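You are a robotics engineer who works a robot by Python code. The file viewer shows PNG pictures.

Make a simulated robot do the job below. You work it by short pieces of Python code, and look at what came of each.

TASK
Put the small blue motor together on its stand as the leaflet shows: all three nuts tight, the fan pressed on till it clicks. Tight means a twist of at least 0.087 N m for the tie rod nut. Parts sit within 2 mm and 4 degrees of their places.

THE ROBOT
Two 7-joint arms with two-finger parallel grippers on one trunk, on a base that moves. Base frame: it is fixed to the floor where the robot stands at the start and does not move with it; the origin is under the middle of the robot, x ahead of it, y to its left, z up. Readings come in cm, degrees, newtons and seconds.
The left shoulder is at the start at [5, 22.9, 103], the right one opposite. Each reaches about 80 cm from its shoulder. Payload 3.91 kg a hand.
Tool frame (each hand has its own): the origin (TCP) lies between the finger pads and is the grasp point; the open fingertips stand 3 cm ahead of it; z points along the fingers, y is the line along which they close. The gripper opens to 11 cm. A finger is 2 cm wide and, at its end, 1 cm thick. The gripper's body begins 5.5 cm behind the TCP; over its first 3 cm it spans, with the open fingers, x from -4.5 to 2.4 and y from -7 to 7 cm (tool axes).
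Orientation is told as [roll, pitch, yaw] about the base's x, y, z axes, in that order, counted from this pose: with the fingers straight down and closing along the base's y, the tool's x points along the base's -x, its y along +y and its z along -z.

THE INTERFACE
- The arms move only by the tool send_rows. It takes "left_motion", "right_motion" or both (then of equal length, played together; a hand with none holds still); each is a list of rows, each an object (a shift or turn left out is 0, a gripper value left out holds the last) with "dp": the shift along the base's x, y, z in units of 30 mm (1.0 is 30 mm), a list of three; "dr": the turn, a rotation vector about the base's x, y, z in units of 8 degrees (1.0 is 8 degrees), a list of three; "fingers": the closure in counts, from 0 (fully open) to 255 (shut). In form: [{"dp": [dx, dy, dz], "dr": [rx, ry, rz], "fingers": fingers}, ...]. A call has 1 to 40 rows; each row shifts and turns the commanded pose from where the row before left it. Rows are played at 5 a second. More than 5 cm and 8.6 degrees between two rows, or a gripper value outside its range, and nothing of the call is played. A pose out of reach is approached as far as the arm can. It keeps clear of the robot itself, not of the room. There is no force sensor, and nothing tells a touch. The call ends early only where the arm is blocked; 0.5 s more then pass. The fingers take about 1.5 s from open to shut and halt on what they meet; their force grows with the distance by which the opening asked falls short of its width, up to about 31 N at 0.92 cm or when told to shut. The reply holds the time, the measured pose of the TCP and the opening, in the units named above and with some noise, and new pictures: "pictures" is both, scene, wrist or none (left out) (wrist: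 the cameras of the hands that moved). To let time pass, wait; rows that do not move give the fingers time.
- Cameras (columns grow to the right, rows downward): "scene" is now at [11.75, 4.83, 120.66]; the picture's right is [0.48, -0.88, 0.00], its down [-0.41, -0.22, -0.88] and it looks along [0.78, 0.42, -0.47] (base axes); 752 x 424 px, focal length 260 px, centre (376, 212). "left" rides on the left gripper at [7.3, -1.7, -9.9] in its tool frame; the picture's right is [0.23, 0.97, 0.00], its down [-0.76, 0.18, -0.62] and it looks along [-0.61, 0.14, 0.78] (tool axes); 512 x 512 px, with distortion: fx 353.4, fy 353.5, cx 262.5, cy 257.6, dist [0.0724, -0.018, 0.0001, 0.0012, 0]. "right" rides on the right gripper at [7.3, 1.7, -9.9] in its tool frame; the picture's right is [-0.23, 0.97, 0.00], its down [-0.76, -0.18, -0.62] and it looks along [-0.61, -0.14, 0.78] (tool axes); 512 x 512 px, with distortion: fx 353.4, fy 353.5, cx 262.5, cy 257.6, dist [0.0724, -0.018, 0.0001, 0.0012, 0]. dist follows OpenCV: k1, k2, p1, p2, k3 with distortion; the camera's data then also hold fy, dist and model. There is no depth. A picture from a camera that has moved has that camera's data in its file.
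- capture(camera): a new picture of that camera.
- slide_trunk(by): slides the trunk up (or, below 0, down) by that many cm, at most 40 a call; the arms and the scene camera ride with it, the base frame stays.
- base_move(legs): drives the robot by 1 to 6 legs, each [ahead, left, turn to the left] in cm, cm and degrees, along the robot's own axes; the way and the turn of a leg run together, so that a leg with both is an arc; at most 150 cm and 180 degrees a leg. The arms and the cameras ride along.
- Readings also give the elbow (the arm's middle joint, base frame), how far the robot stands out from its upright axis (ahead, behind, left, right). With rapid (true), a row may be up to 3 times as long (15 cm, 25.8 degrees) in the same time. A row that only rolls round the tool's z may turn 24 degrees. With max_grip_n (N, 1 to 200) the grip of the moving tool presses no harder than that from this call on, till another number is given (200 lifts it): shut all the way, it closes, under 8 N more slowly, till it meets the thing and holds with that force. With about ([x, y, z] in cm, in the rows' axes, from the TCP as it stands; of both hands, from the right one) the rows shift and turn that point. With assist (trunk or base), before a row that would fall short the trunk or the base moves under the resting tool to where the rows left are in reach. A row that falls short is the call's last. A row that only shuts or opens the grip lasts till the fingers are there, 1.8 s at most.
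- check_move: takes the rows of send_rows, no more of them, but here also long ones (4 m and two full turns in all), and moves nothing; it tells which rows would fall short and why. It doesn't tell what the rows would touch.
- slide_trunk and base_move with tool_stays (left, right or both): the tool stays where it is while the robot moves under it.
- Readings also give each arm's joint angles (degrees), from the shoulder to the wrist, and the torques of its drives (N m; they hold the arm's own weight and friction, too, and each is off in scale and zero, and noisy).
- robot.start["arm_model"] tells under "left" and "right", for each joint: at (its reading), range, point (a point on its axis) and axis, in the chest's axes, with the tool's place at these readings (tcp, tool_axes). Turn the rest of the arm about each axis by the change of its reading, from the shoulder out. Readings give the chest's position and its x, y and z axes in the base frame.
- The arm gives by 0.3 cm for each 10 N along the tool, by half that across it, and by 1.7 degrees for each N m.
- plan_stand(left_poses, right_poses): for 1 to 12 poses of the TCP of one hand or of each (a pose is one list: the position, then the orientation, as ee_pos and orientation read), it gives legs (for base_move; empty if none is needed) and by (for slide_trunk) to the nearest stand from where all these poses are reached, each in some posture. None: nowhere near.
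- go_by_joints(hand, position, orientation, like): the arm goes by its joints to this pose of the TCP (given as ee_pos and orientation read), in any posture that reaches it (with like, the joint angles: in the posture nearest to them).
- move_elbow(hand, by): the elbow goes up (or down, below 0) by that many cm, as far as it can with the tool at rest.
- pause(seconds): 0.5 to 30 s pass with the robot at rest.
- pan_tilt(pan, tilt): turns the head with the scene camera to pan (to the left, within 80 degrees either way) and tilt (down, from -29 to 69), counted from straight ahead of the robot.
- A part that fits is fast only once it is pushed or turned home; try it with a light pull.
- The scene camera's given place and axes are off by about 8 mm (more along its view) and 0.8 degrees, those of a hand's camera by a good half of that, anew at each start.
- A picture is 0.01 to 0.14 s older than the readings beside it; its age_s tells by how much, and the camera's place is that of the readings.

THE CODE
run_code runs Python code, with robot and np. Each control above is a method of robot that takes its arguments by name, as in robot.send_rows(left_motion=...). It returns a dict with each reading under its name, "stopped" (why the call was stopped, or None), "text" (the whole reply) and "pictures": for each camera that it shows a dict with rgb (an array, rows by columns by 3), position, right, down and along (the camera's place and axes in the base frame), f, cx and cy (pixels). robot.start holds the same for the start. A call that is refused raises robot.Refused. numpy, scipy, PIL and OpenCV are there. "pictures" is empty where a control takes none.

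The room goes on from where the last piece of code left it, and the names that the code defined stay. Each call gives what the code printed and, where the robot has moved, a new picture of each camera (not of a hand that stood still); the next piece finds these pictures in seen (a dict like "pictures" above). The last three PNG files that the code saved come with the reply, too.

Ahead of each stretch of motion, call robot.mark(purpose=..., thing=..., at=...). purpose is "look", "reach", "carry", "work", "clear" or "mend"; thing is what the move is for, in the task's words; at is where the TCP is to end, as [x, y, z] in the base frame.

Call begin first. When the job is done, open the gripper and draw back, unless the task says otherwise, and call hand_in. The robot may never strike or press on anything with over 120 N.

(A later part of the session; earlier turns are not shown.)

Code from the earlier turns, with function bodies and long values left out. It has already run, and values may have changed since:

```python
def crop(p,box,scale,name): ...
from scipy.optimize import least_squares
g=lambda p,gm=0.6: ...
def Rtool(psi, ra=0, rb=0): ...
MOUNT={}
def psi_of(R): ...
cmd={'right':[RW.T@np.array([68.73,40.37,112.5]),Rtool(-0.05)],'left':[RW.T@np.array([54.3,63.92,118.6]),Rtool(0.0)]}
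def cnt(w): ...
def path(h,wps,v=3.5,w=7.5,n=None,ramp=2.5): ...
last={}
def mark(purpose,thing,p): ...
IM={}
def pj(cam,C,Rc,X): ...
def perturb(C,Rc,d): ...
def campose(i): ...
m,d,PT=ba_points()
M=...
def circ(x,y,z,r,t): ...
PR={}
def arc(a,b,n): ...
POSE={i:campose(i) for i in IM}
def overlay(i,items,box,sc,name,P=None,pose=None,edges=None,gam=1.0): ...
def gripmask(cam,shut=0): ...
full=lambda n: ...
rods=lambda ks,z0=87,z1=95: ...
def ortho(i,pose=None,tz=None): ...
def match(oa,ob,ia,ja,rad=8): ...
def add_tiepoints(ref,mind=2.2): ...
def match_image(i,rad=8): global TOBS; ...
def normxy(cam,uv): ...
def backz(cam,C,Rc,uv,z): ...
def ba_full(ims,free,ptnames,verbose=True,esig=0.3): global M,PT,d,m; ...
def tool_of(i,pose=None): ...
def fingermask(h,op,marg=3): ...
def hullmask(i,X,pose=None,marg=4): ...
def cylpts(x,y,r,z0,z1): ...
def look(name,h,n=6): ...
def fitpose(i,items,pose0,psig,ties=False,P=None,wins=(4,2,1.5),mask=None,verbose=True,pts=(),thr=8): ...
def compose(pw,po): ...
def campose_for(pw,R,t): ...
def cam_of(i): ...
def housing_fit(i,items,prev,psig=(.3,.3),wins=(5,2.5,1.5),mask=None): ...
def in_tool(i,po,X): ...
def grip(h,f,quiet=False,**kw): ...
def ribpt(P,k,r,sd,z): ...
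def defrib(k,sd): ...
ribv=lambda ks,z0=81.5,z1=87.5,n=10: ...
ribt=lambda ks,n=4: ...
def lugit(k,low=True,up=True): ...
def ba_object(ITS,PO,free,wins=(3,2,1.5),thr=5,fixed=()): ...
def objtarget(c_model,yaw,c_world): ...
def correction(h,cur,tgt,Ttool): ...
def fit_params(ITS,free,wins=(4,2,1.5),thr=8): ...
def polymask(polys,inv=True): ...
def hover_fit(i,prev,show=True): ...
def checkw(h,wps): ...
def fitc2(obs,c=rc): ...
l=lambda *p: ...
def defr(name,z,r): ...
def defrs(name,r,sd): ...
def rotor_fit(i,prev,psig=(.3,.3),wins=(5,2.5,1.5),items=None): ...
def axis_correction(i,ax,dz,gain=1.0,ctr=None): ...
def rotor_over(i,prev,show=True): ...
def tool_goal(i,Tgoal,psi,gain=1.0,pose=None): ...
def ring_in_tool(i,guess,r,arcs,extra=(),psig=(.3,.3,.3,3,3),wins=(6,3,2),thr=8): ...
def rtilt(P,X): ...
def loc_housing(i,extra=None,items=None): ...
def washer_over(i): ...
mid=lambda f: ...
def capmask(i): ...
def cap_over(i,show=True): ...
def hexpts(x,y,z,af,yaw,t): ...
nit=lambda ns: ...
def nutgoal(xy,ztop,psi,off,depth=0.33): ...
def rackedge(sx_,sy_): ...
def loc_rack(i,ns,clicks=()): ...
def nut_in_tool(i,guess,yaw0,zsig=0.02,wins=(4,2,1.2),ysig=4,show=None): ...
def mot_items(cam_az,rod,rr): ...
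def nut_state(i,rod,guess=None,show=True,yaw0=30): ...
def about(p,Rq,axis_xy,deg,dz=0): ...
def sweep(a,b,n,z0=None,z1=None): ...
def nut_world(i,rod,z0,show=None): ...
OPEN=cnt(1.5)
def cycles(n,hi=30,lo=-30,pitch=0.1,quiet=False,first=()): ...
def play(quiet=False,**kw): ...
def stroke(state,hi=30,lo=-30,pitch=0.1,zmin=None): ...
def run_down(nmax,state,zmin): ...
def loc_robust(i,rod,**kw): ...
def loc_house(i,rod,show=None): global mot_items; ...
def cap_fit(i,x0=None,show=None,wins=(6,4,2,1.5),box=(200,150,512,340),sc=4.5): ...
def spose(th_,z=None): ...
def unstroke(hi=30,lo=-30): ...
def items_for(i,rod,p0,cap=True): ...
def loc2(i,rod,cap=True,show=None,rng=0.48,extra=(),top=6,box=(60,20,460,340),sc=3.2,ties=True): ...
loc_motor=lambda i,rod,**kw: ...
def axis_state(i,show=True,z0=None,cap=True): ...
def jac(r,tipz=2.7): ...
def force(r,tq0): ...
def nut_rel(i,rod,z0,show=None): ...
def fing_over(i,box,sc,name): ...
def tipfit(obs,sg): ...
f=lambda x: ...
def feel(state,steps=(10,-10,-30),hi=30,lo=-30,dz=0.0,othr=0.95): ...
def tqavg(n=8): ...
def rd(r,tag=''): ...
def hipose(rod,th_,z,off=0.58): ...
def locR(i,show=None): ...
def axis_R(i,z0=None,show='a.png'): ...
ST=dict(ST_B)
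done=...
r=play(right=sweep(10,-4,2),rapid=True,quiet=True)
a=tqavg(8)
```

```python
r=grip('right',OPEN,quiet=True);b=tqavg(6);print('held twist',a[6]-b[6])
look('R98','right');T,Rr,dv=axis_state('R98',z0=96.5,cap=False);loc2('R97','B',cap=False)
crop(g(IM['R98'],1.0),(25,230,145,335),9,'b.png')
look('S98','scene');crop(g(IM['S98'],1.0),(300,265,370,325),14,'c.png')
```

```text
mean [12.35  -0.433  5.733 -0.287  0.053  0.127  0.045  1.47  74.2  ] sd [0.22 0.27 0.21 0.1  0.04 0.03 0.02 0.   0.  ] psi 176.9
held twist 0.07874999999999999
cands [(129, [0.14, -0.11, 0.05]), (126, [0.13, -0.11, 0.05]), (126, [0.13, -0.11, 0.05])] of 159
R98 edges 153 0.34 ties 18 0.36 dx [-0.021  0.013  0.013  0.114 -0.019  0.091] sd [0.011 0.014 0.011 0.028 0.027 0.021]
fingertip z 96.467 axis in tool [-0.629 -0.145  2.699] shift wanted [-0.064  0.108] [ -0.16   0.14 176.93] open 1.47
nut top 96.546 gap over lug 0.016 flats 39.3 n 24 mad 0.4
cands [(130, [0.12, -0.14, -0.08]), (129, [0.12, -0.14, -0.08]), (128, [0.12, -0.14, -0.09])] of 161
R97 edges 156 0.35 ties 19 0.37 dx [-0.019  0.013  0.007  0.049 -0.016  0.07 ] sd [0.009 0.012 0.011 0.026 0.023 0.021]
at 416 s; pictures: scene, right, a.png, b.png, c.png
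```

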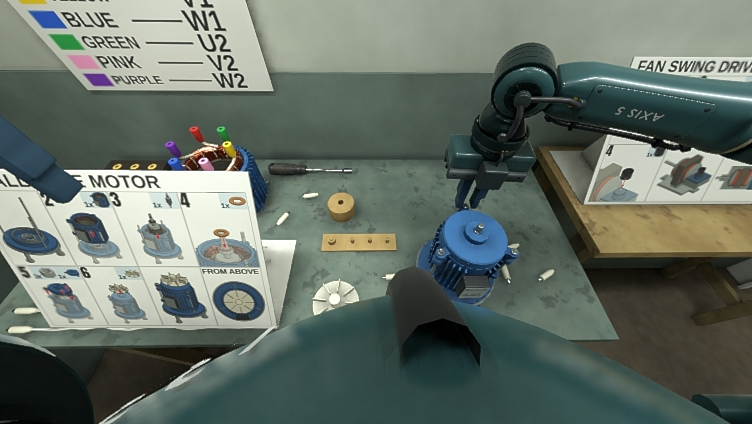

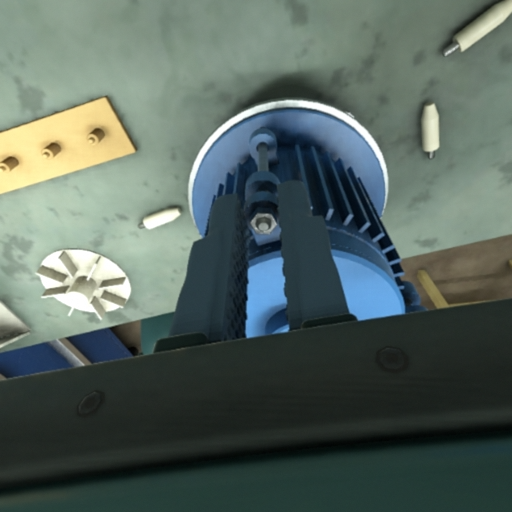

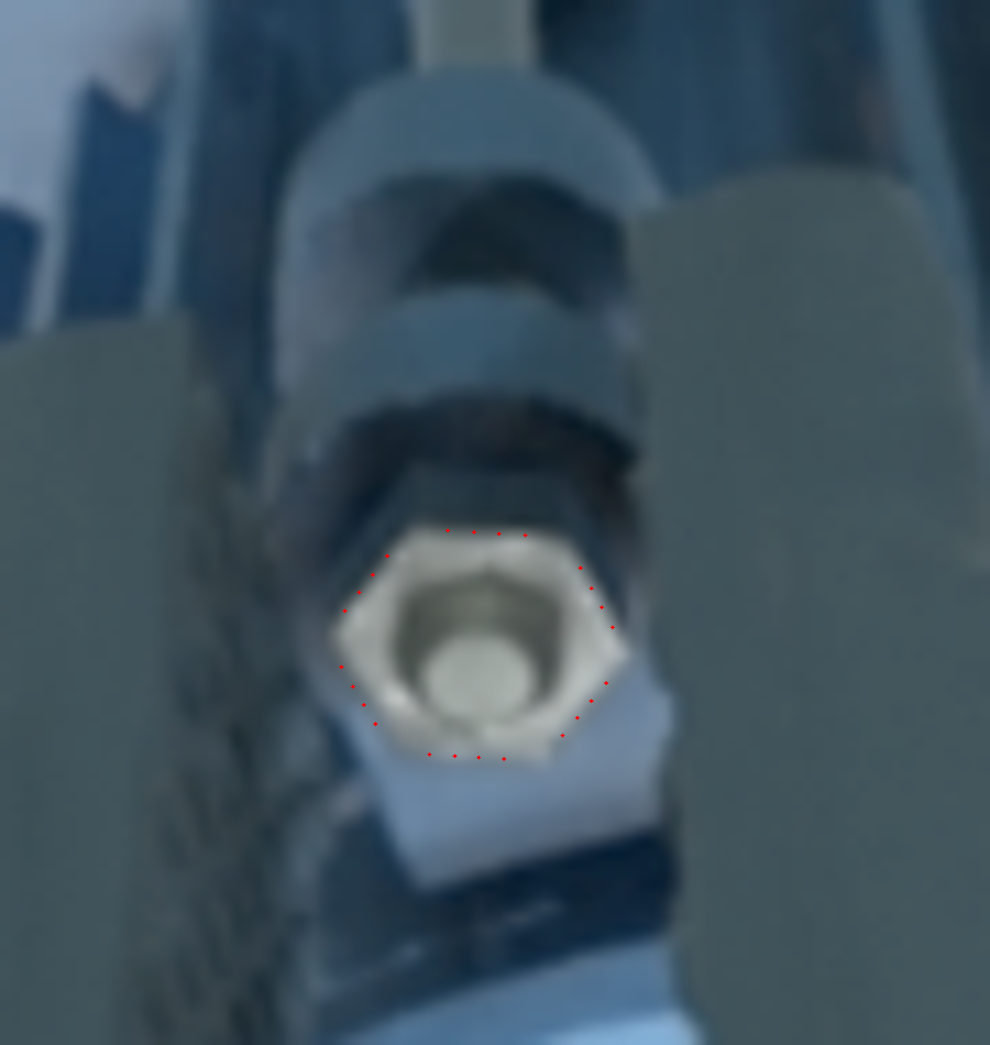

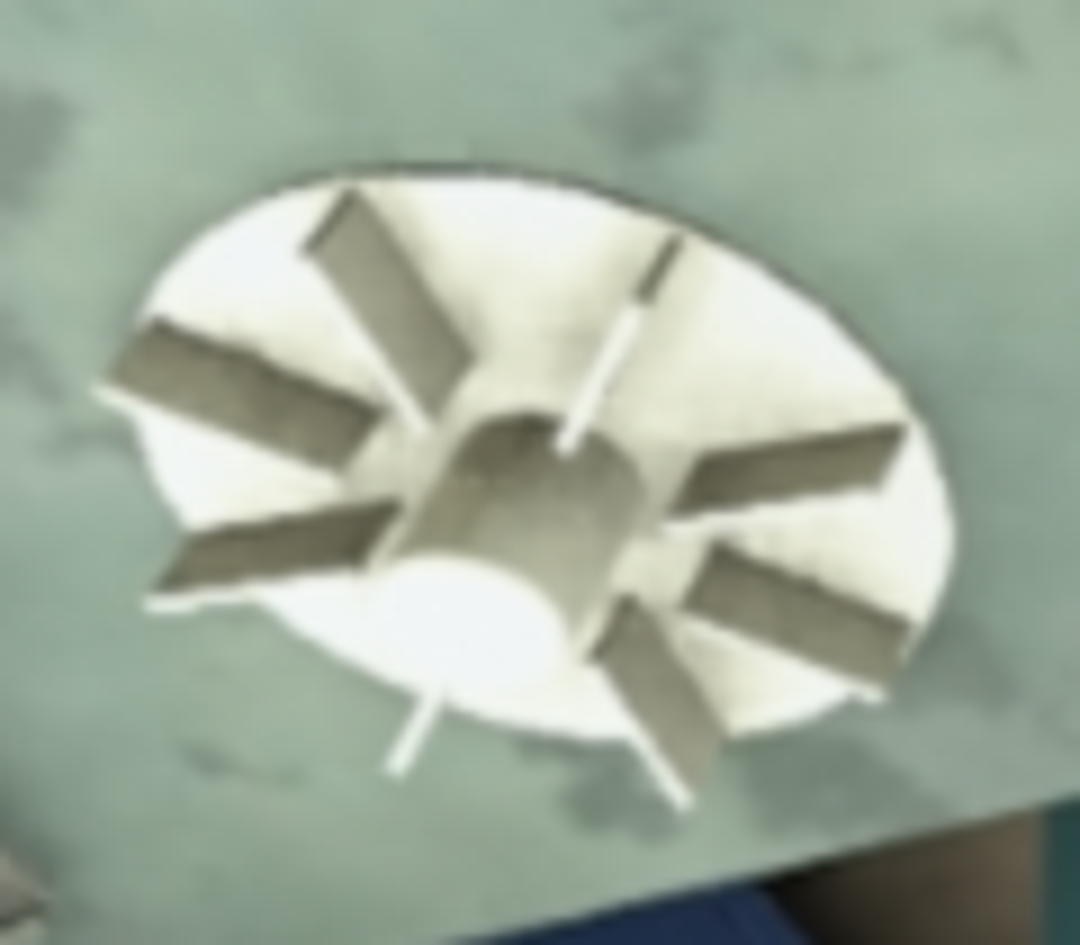

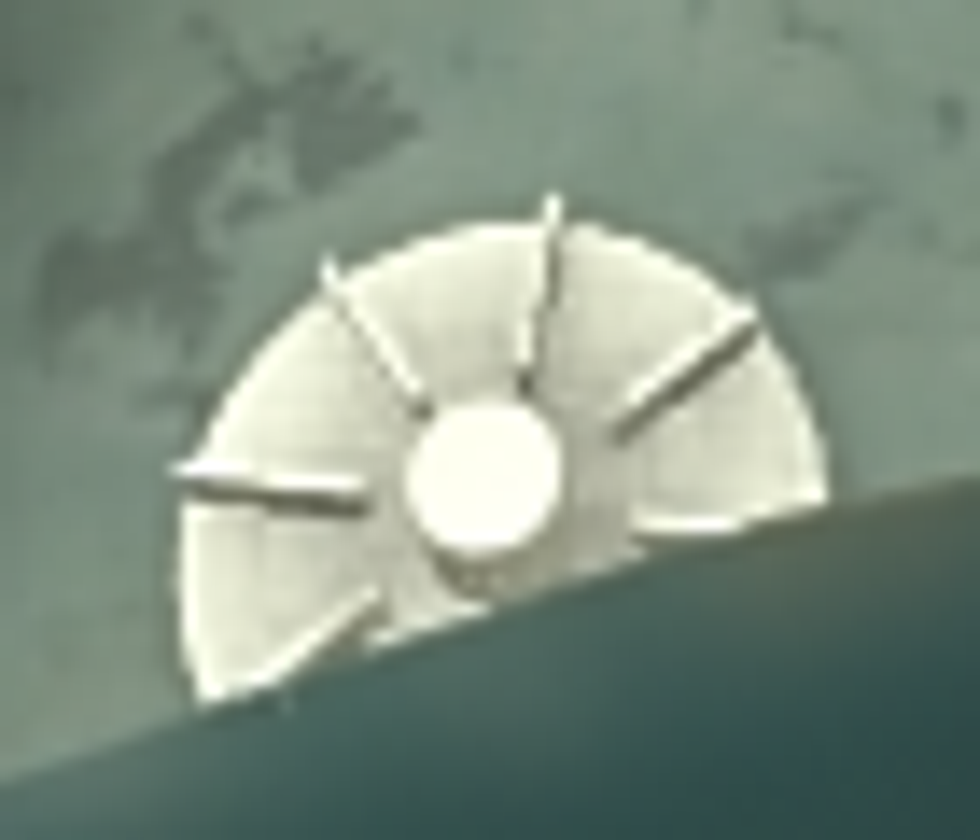

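```python
M.update(fx=70.19,fy=23.86,fr=4.3,fz=79.87,fhr=1.0,fhz=82.4,fbz=81.3,fbi=1.7,fbo=4.2,fa=0.0)
PR['fd']=lambda P,t,C:circ(P['fx'],P['fy'],P['fz'],P['fr'],np.radians(t))
PR['fh']=lambda P,t,C:circ(P['fx'],P['fy'],P['fhz'],P['fhr'],np.radians(t))
PR['fhb']=lambda P,t,C:circ(P['fx'],P['fy'],P['fz'],P['fhr'],np.radians(t))
i='R98';px=lambda x,y:(25+x/9,230+y/9)
tops_o=[px(100,388),px(305,250),px(642,305),px(885,487),px(880,697),px(686,805),px(394,772),px(148,605)]
tops_i=[px(340,478),px(425,435),px(567,450),px(668,522),px(685,612),px(588,660),None,px(372,572)]
bots_o=[px(158,318),px(355,190),px(678,236),px(905,425),px(912,625)]
bots_i=[px(390,410),px(475,355),None,px(700,452),px(720,542),px(630,595),None,px(402,497)]
def f(x):
    cx,cy,a,ri,ro,zt,zb=x;out=[]
    for L_,r_,z_ in((tops_o,ro,zt),(tops_i,ri,zt),(bots_o,ro,zb),(bots_i,ri,zb)):
        for k,u in enumerate(L_):
            if u is None: continue
            an=np.radians(a-45*k);out+=list(pj('right',*POSE[i],np.array([[cx+r_*np.cos(an),cy+r_*np.sin(an),z_]]))[0]-u)
    return np.r_[out,(zb-79.87)/0.03]
q=least_squares(f,[70.2,23.9,90,1.7,4.2,81.2,79.87]);print(q.x.round(3),np.abs(q.fun).mean())
M.update(fx=q.x[0],fy=q.x[1],fa=q.x[2],fbi=q.x[3],fbo=q.x[4],fbz=q.x[5],fr=q.x[4]+0.1)
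PR['fbl']=lambda P,t,C:np.array([[P['fx']+r_*np.cos(np.radians(P['fa']+45*k)),P['fy']+r_*np.sin(np.radians(P['fa']+45*k)),P['fbz']] for k in range(8) for r_ in np.linspace(P['fbi'],P['fbo'],4)])
its=[('fd',full(60)),('fh',full(24)),('fhb',full(24)),('fbl',[0])]
overlay('R98',its,(25,230,145,335),9,'a.png');overlay('R66',its,(0,190,130,360),7,'b.png');overlay('R96',its,(0,190,120,300),9,'c.png')
```

```text
[70.191 23.848 39.319  1.916  4.486 81.101 79.87 ] 0.3296128282117369
at 416 s; pictures: a.png, b.png, c.png
```

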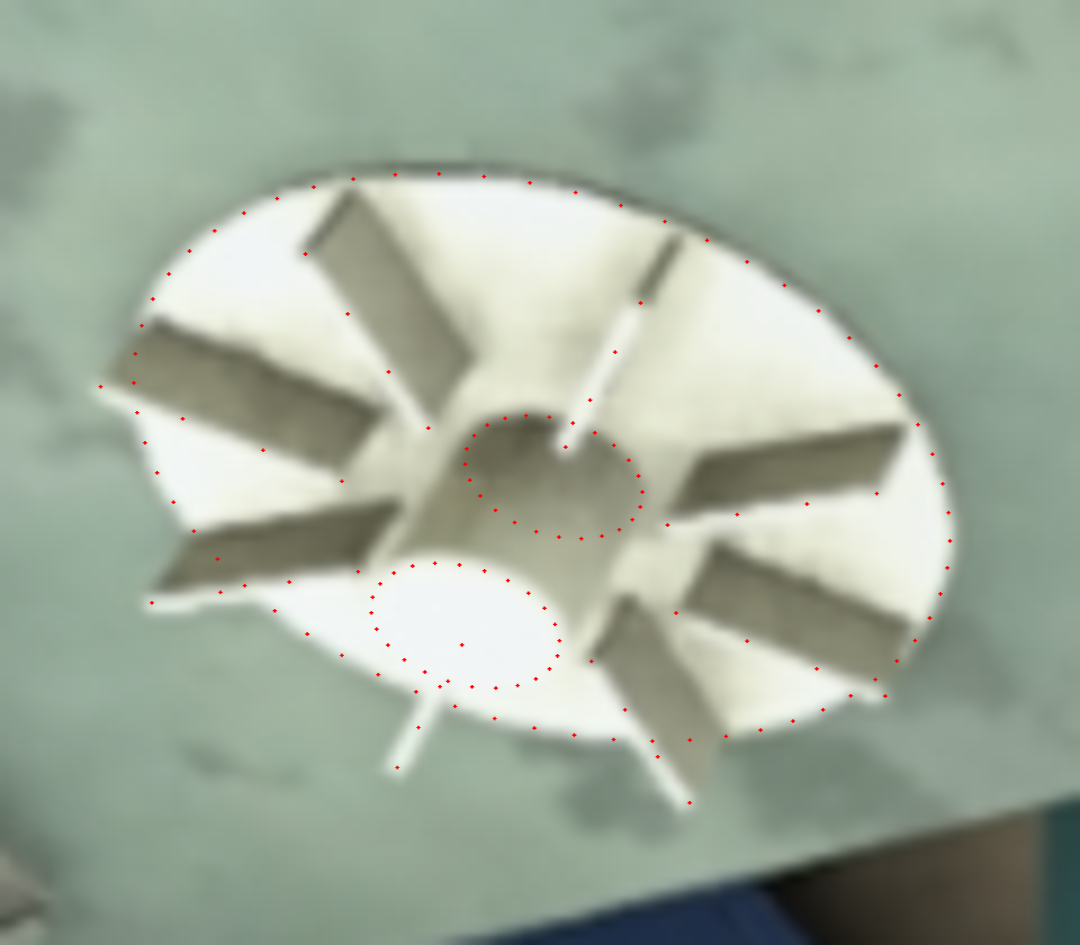

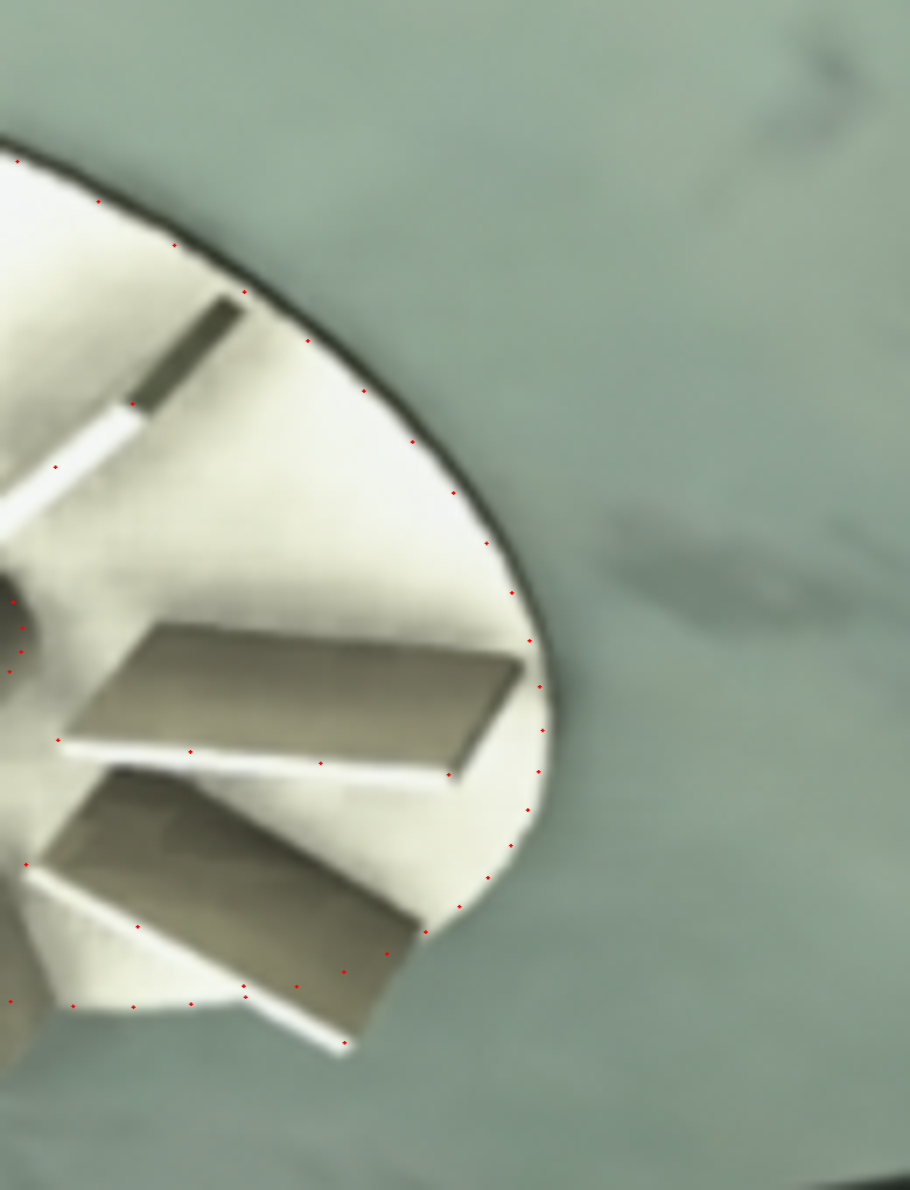

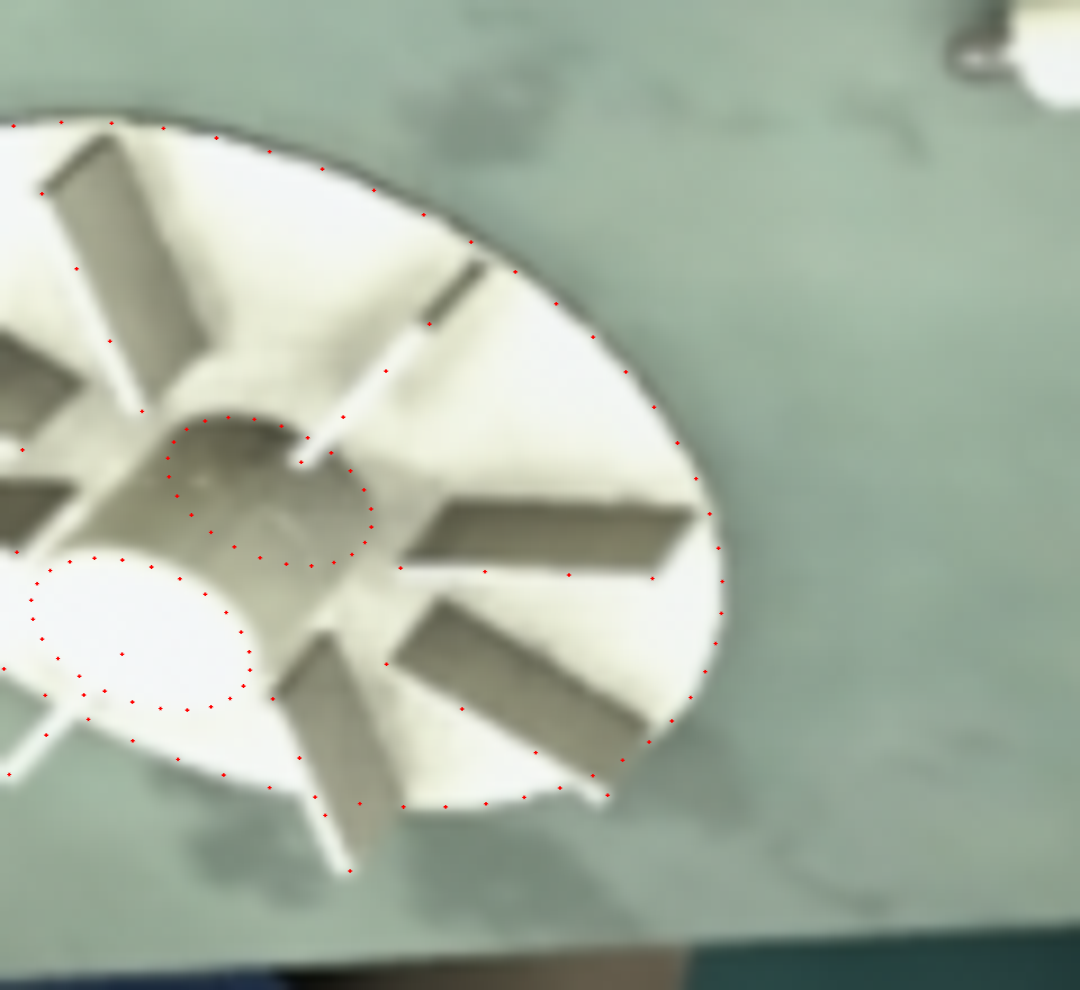

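```python
print([k for k in IM if k[0] not in 'R'])
look('S99','scene',n=16);crop(IM['S99'],(90,255,280,335),8,'a.png')
for k,nm in (('S3','b.png'),('S0','c.png')): crop(IM[k],(0,0,752,424),2,nm)
```

```text
['L3', 'S3', 'L4', 'S4', 'S7', 'S0', 'S1', 'L20', 'S23', 'S62', 'S63', 'S74', 'S80', 'S98']
at 416 s; pictures: a.png, b.png, c.png
```

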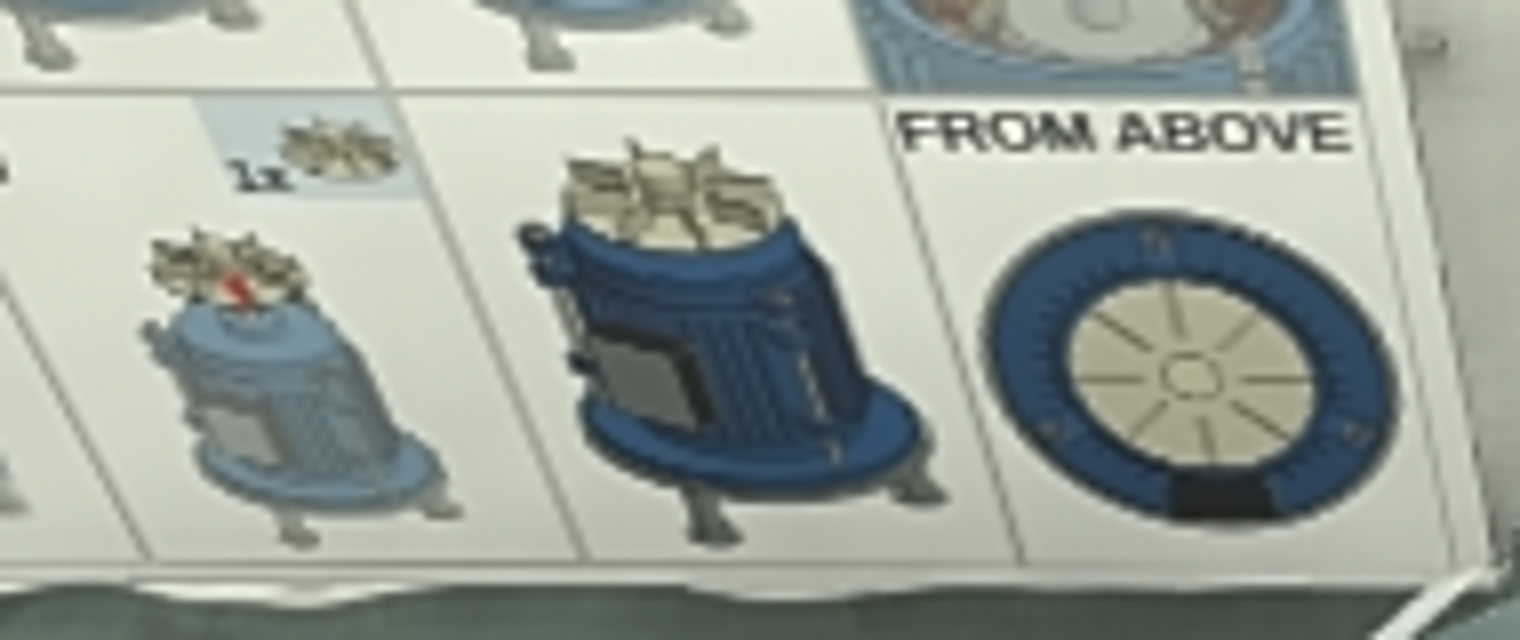

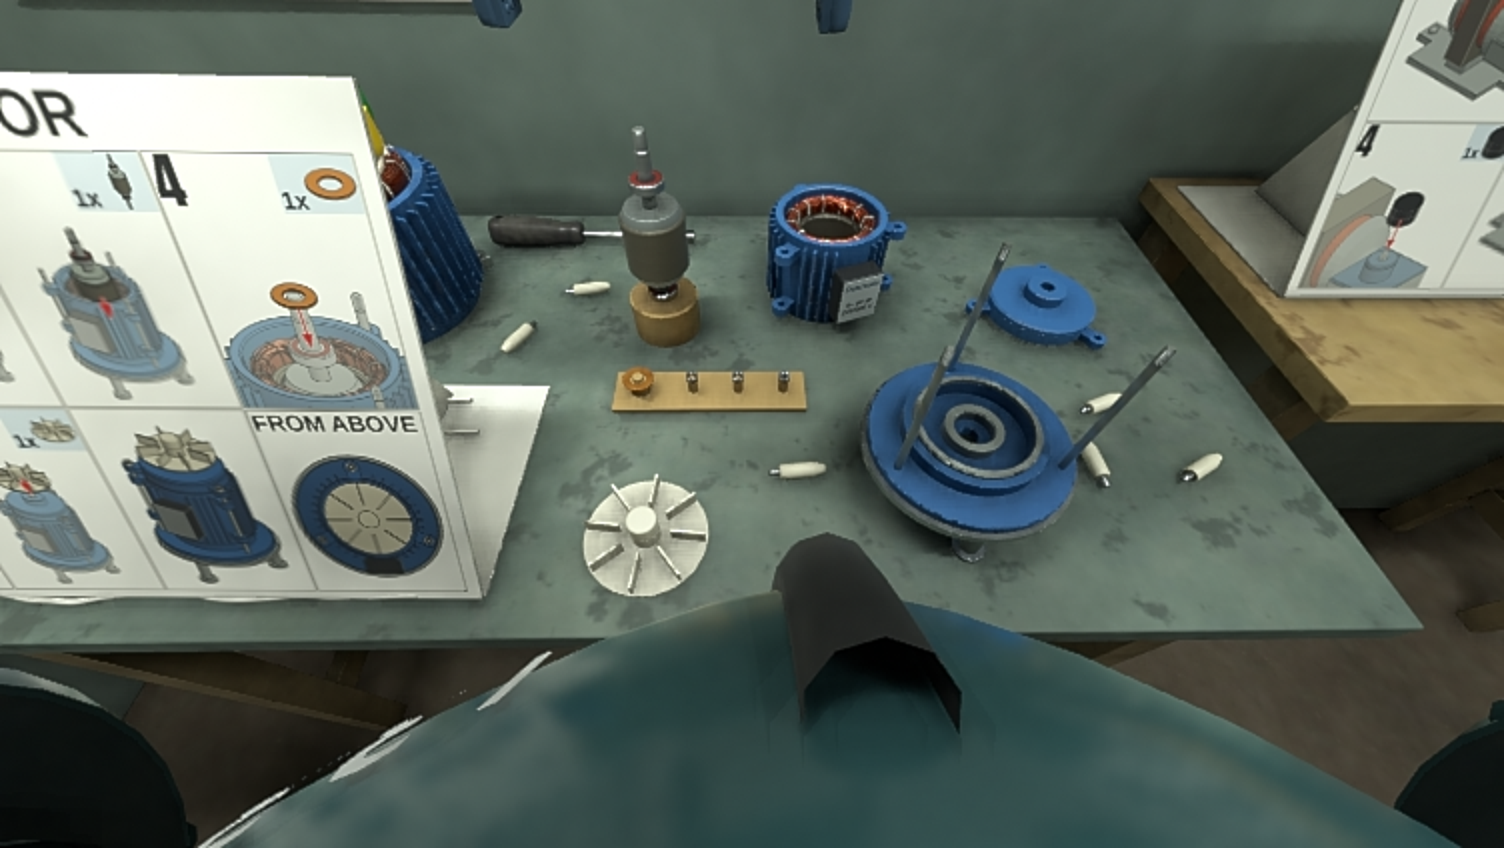

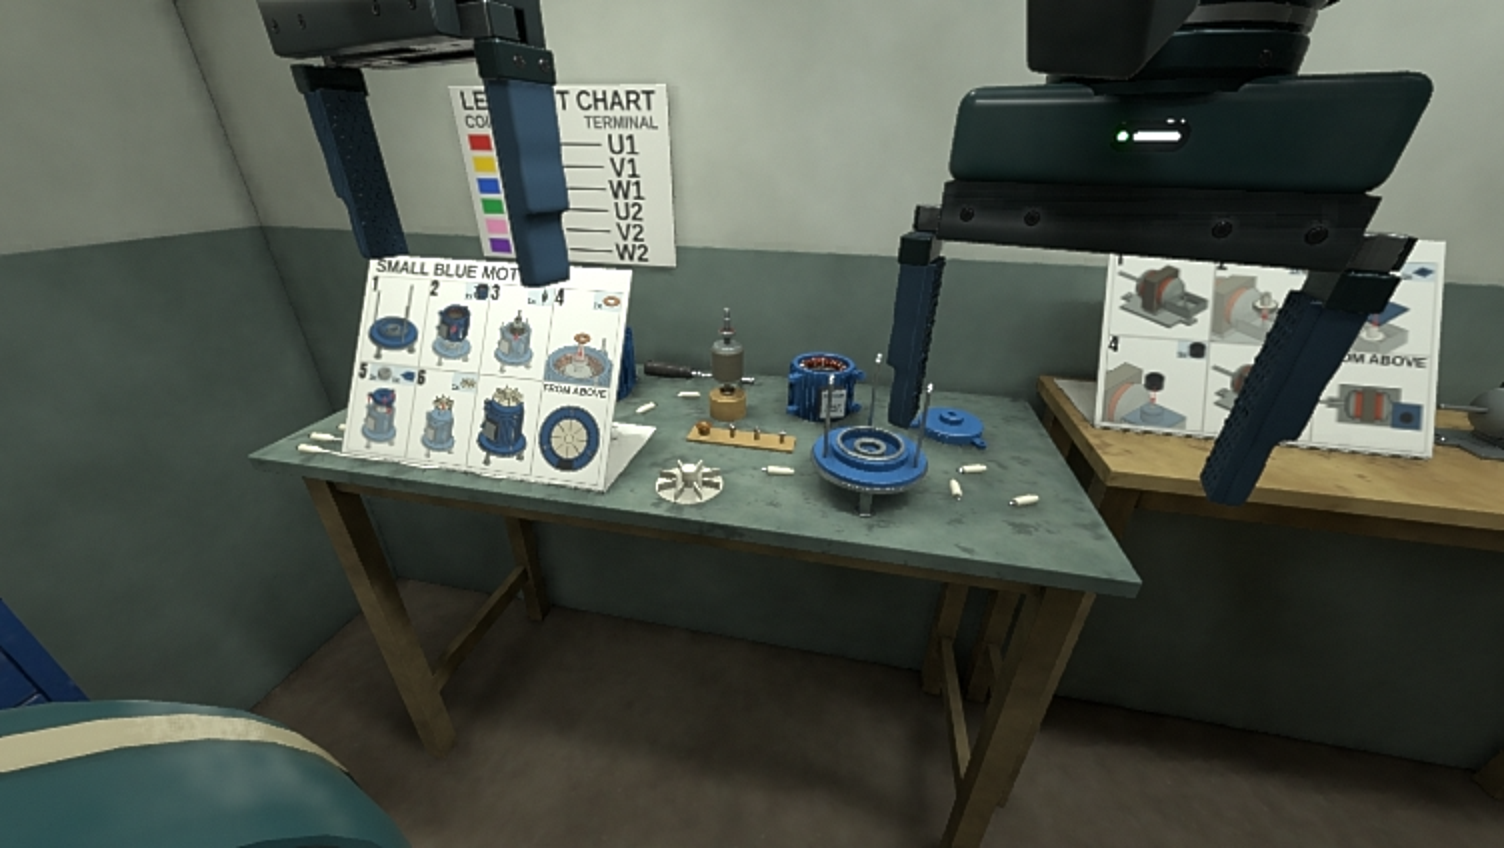

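```python
ST_B=dict(ST);M.update(fhr=1.05,fhz=82.3,fr=4.6)
psF=180.0
def fangoal(ztcp,psi=psF): return np.r_[M['fx'],M['fy'],ztcp]-Rtool(psi)@np.array([-0.09,-0.04,0])
G=fangoal(84.55);c=cmd['right'][0].copy();print(G)
wp=[(c+[0.0,0.05,1.6],cmd['right'][1],None),(np.array([82,7,101.7]),Rtool(178),cnt(2.2)),(np.array([74,19,97]),Rtool(psF),cnt(3.4)),(G+[0,0,7],Rtool(psF),cnt(3.6)),(G+[0,0,3.3],Rtool(psF),None)]
checkw('right',[w[:2] for w in wp]+[(G,Rtool(psF)),(G+[0,0,20],Rtool(psF)),(np.array([75.9,0.15,107]),Rtool(186)),(np.array([75.9,0.15,102]),Rtool(186))])
mark('reach','fan',G)
r=play(right=path('right',wp,v=3.0,ramp=3))
look('R99','right')
def loc_tab(i,its=()):
    d[i]=np.zeros(6);p0=campose(i)
    POSE[i]=fitpose(i,[('edge',np.linspace(5,33,56))]+list(its),p0,(.2,.06),wins=(6,3,1.5),ties=True,thr=10);return tool_of(i)
T,Rr=loc_tab('R99');print(T.round(3),psi_of(Rr).round(2))
overlay('R99',its+[('edge',np.linspace(5,33,56))],(110,50,420,330),4,'a.png')
```

```text
[70.281 23.808 84.55 ]
every row is in reach
right ab [70.14 23.77 87.7 ] ori [ -0.1   0.1 179.8] err [-0.15 -0.04 -0.15] [ 0.1 -0.1 -0.2] open 3.59 
   q [75.5, -1.4, -102.2, 103.3, -107.1, 82.1, 107.4] tq [10.93, -1.72, 5.76, 0.96, -0.05, 0.07, -0.07] elbow [ 77.  -5. 111.]
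t 419.1 stopped None chest [ 42.5  15.2 119.4]
R99 edges 24 0.15 ties 1 0.02 dx [ 0.111 -0.043 -0.15   0.006  0.002  0.052] sd [0.025 0.023 0.025 0.06  0.06  0.039]
[70.357 23.679 87.636] [ -0.05   0.14 179.84]
at 419 s; pictures: scene, right, a.png
```

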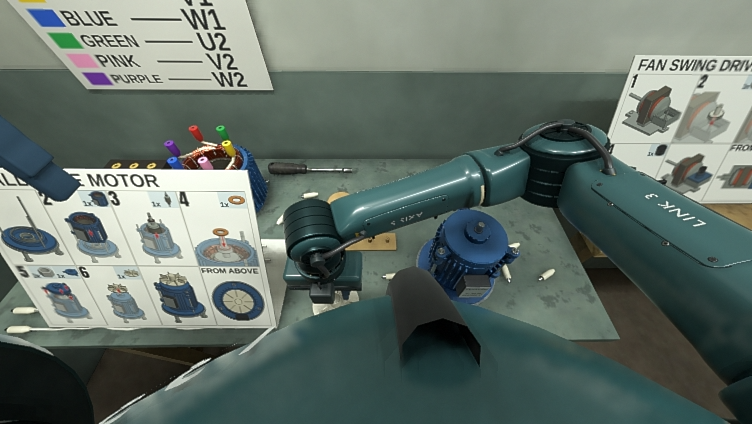

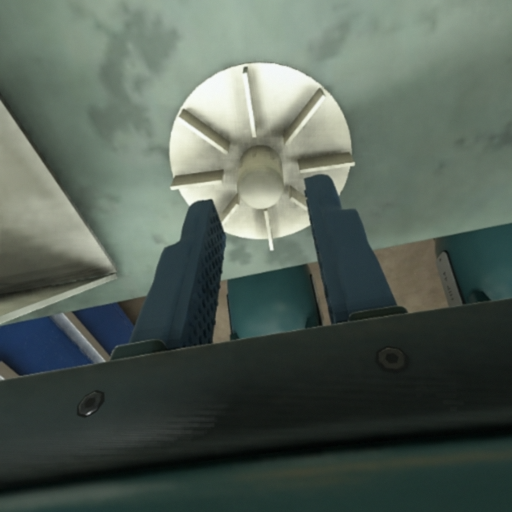

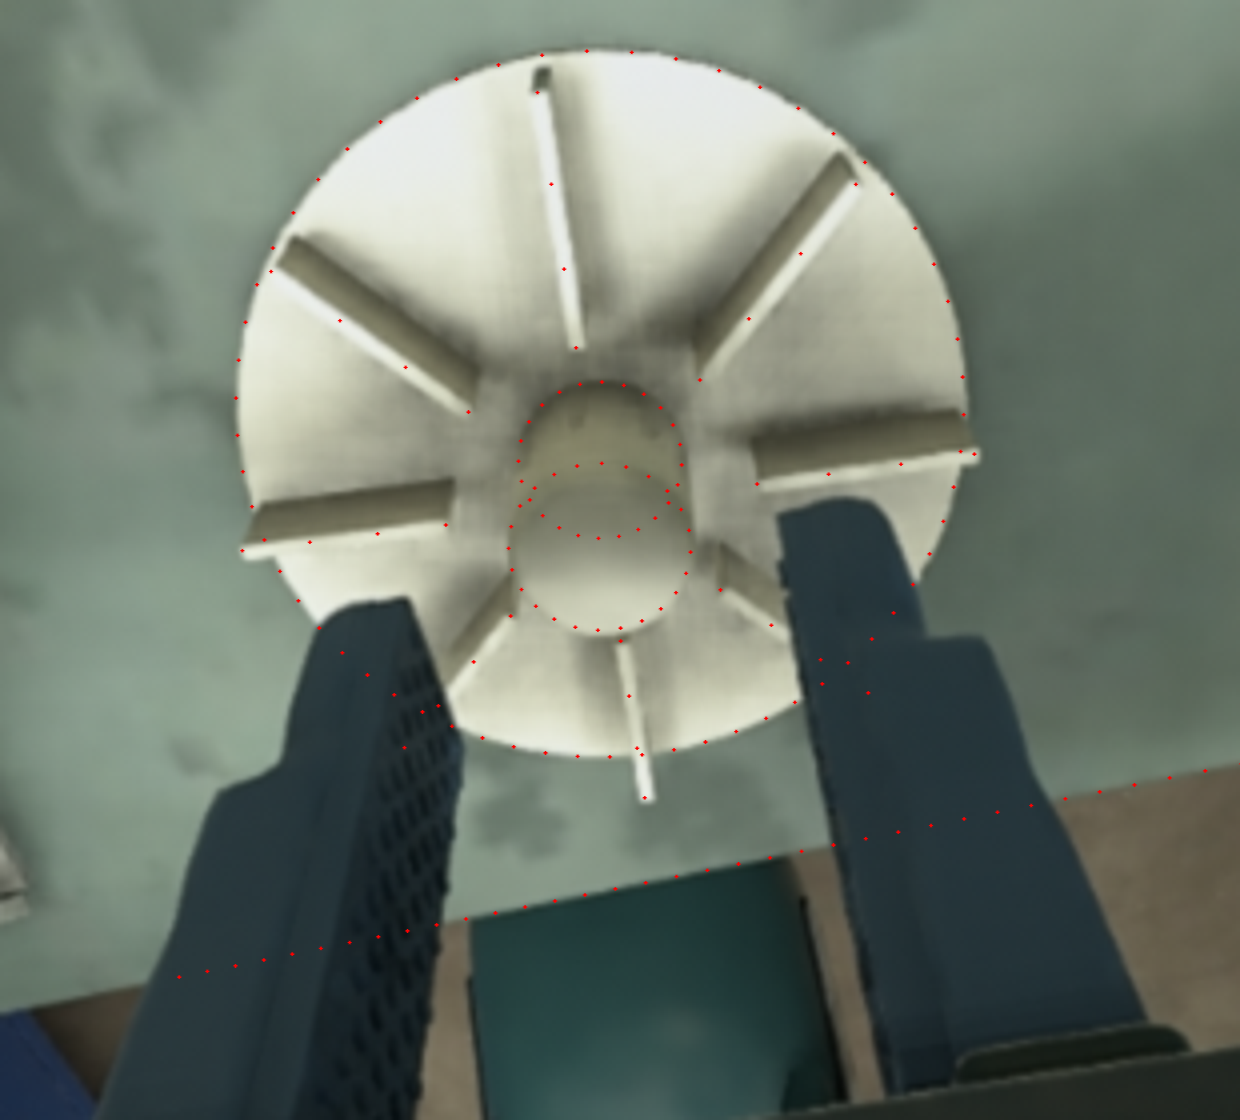

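```python
BT=np.linspace(2.2,4.2,6)
def defbl(k,sg):
    def f_(P,t,C):
        a=np.radians(P['fa']+45*k);u=np.array([np.cos(a),np.sin(a),0]);v=np.array([-np.sin(a),np.cos(a),0])
        return np.array([P['fx'],P['fy'],P['fbz']])+np.outer(t,u)+sg*P['fbt']*v
    PR[f'fb{k}{sg:+d}']=f_
M['fbt']=0.1
for k in range(8):
    for sg in(1,-1): defbl(k,sg)
BL=[(f'fb{k}{sg:+d}',BT) for k in range(8) for sg in (1,-1)]
FI=[('fd',full(90))]+BL
Es=fit_params({'R99':FI+[('fhb',arc(-70,70,14))]},['fx','fy','fr','fa','fbz','fbt','fhr'],wins=(2,1.2),thr=12)
Es=fit_params({'R99':[('fh',arc(120,240,14))],'R98':[('fh',arc(-110,-20,10))],'R96':[('fh',arc(-110,-20,10))]},['fhz'],wins=(2,1.2),thr=8)
G=fangoal(M['fbz']+3.45);p,R=tool_goal('R99',G,psF);print(G,p)
r=play(right=path('right',[(p,R,cnt(3.0))],v=1.2))
look('R100','right');d['R100']=np.zeros(6)
POSE['R100']=fitpose('R100',FI+[('edge',np.linspace(5,33,56))],campose('R100'),(.2,.06),wins=(5,3,1.5),thr=12);T,Rr=tool_of('R100')
print(T.round(3),psi_of(Rr).round(2),'hub top in tool',(Rr.T@(np.array([M['fx'],M['fy'],M['fhz']])-T)).round(3))
overlay('R100',FI+[('fh',full(24))],(110,50,420,330),4,'a.png',edges=last['es'])
```

```text
n 164 mad 0.1613081973817599 fx=70.184±0.003, fy=23.826±0.002, fr=4.602±0.002, fa=39.407±0.036, fbz=81.153±0.009, fbt=0.091±0.002, fhr=1.095±0.006
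n 32 mad 0.32403052930542253 fhz=82.362±0.010
[70.274 23.786 84.603] [70.197 23.916 84.818]
right ab [70.25 23.81 84.5 ] ori [ -0.1   0.2 179.7] err [ 0.05 -0.11 -0.32] [ 0.1 -0.3 -0.5] open 3.06 
   q [72.6, -2.0, -105.1, 100.5, -110.1, 79.5, 106.7] tq [10.63, -2.24, 4.99, 1.18, 0.01, 0.08, 0.03] elbow [ 77.  -5. 110.]
t 420.4 stopped None chest [ 42.5  15.2 119.4]
R100 edges 136 0.13 ties 0  dx [-0.003 -0.134 -0.017 -0.028  0.067  0.05 ] sd [0.014 0.012 0.006 0.04  0.051 0.027]
[70.332 23.812 84.637] [ -0.07   0.05 179.78] hub top in tool [-0.15  -0.011  2.275]
at 420 s; pictures: scene, right, a.png
```

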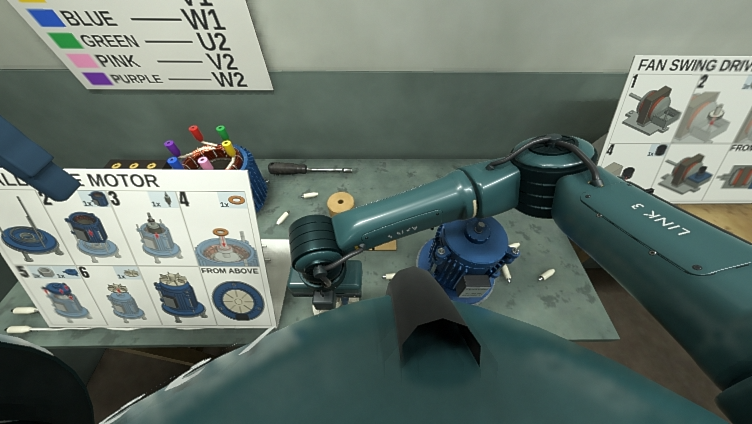

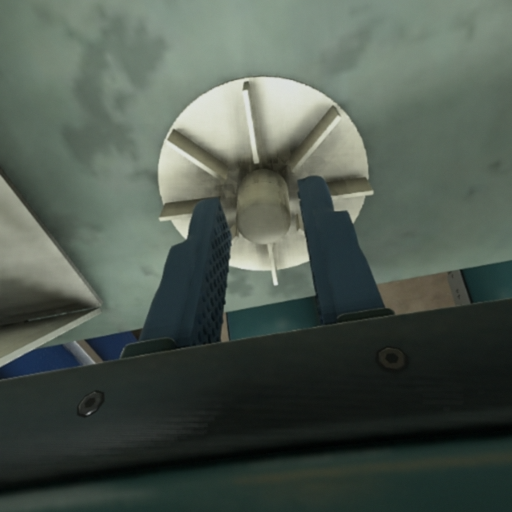

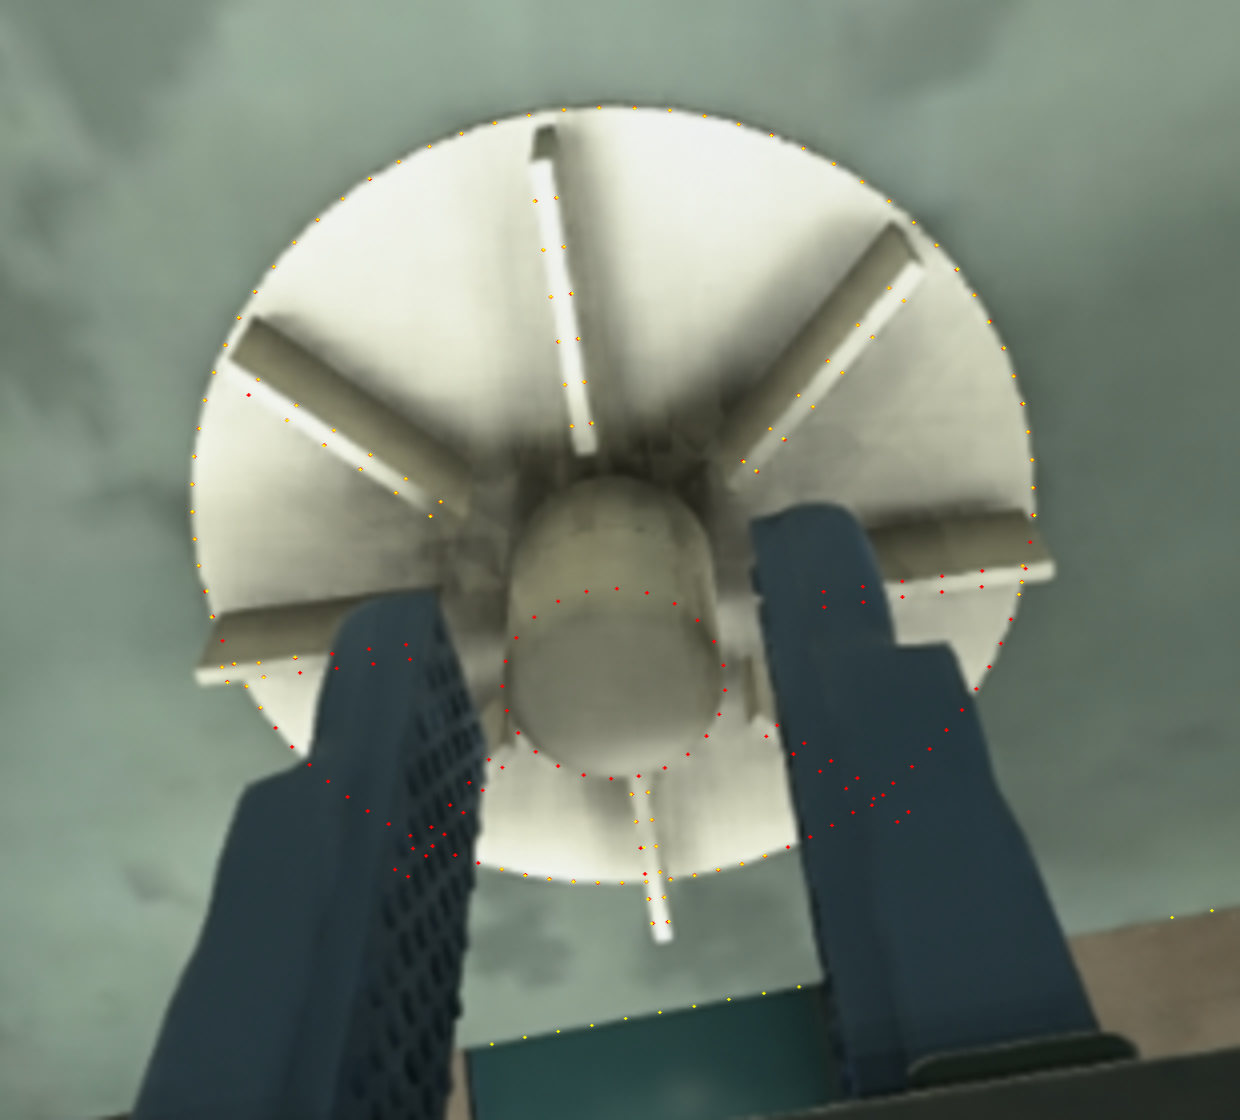

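```python
r=grip('right',255,max_grip_n=200)
SH=np.array([M['rx'],M['ry']]);SH=np.array([75.90,0.14]);psP=186.4
H=np.r_[SH,105.9]-Rtool(psP)@np.array([-0.15,-0.04,0])
mark('carry','fan',H-[0,0,2.4])
c=cmd['right'][0].copy();Rc0=cmd['right'][1]
wp=[(c+[0,0,3],Rc0,None),(np.array([71.3,20,97]),Rtool(181),None),(np.array([73.3,11,105.5]),Rtool(183.5),None),(H+[-0.4,2.0,1.3],Rtool(psP),None),(H,Rtool(psP),None)]
r=play(right=path('right',wp,v=3.0,ramp=3))
look('R101','right')
FC=np.array([M['fx'],M['fy'],M['fz']-0.2])   # centre of the fan's underside as it lay
def fan_pose(i,pose0,mask=None,show=None,wins=(4,2,1.5),sig=(.15,1.5)):
    """camera pose in the fan's own (table) frame"""
    q=fitpose(i,FI,pose0,sig,wins=wins,thr=12,mask=mask)
    if show: overlay(i,FI+[('fh',full(24))],(110,50,420,330),4,show,edges=last['es'],pose=q)
    return q
def fan_in_tool(q):
    Cc,Rcc=perturb(*MOUNT['right'],m['right']);Rf=Rcc@q[1].T   # fan frame -> tool
    return Cc+Rf@(FC-q[0]),Rf
qF=fan_pose('R101',POSE['R100'],show='a.png');FT,Rf=fan_in_tool(qF);print(FT.round(3),(Rf@[0,0,1]).round(4),fan_in_tool(POSE['R100'])[0].round(3))
```

```text
right ab [70.25 23.79 84.49] ori [  -0.1    0.  -179.7] err [ 0.05 -0.13 -0.33] [ 0.1 -0.1  0.1] open 2.01 
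   q [72.7, -2.0, -105.1, 100.5, -110.1, 79.4, 106.2] tq [11.3, -2.95, 5.47, 1.35, 0.09, 0.21, 0.11] elbow [ 77.  -5. 110.]
t 421.0 stopped None chest [ 42.5  15.2 119.4]
right ab [ 76.01   0.06 105.76] ori [  -0.2    0.2 -174. ] err [-0.04 -0.06 -0.14] [ 0.2 -0.2 -0.4] open 2.04 
   q [90.9, 46.7, -79.4, 128.5, -82.6, 98.2, 76.1] tq [10.5, -0.48, 4.93, -1.14, 0.03, 0.12, 0.12] elbow [ 70. -29. 120.]
t 424.6 stopped None chest [ 42.5  15.  119.3]
R101 edges 120 0.26 ties 0  dx [-0.048 -0.007  0.035  0.047  0.28  -0.184] sd [0.021 0.021 0.008 0.078 0.073 0.056]
[-0.144 -0.026  4.929] [ 0.001  0.001 -1.   ] [-0.152 -0.007  4.967]
at 425 s; pictures: scene, right, a.png
```

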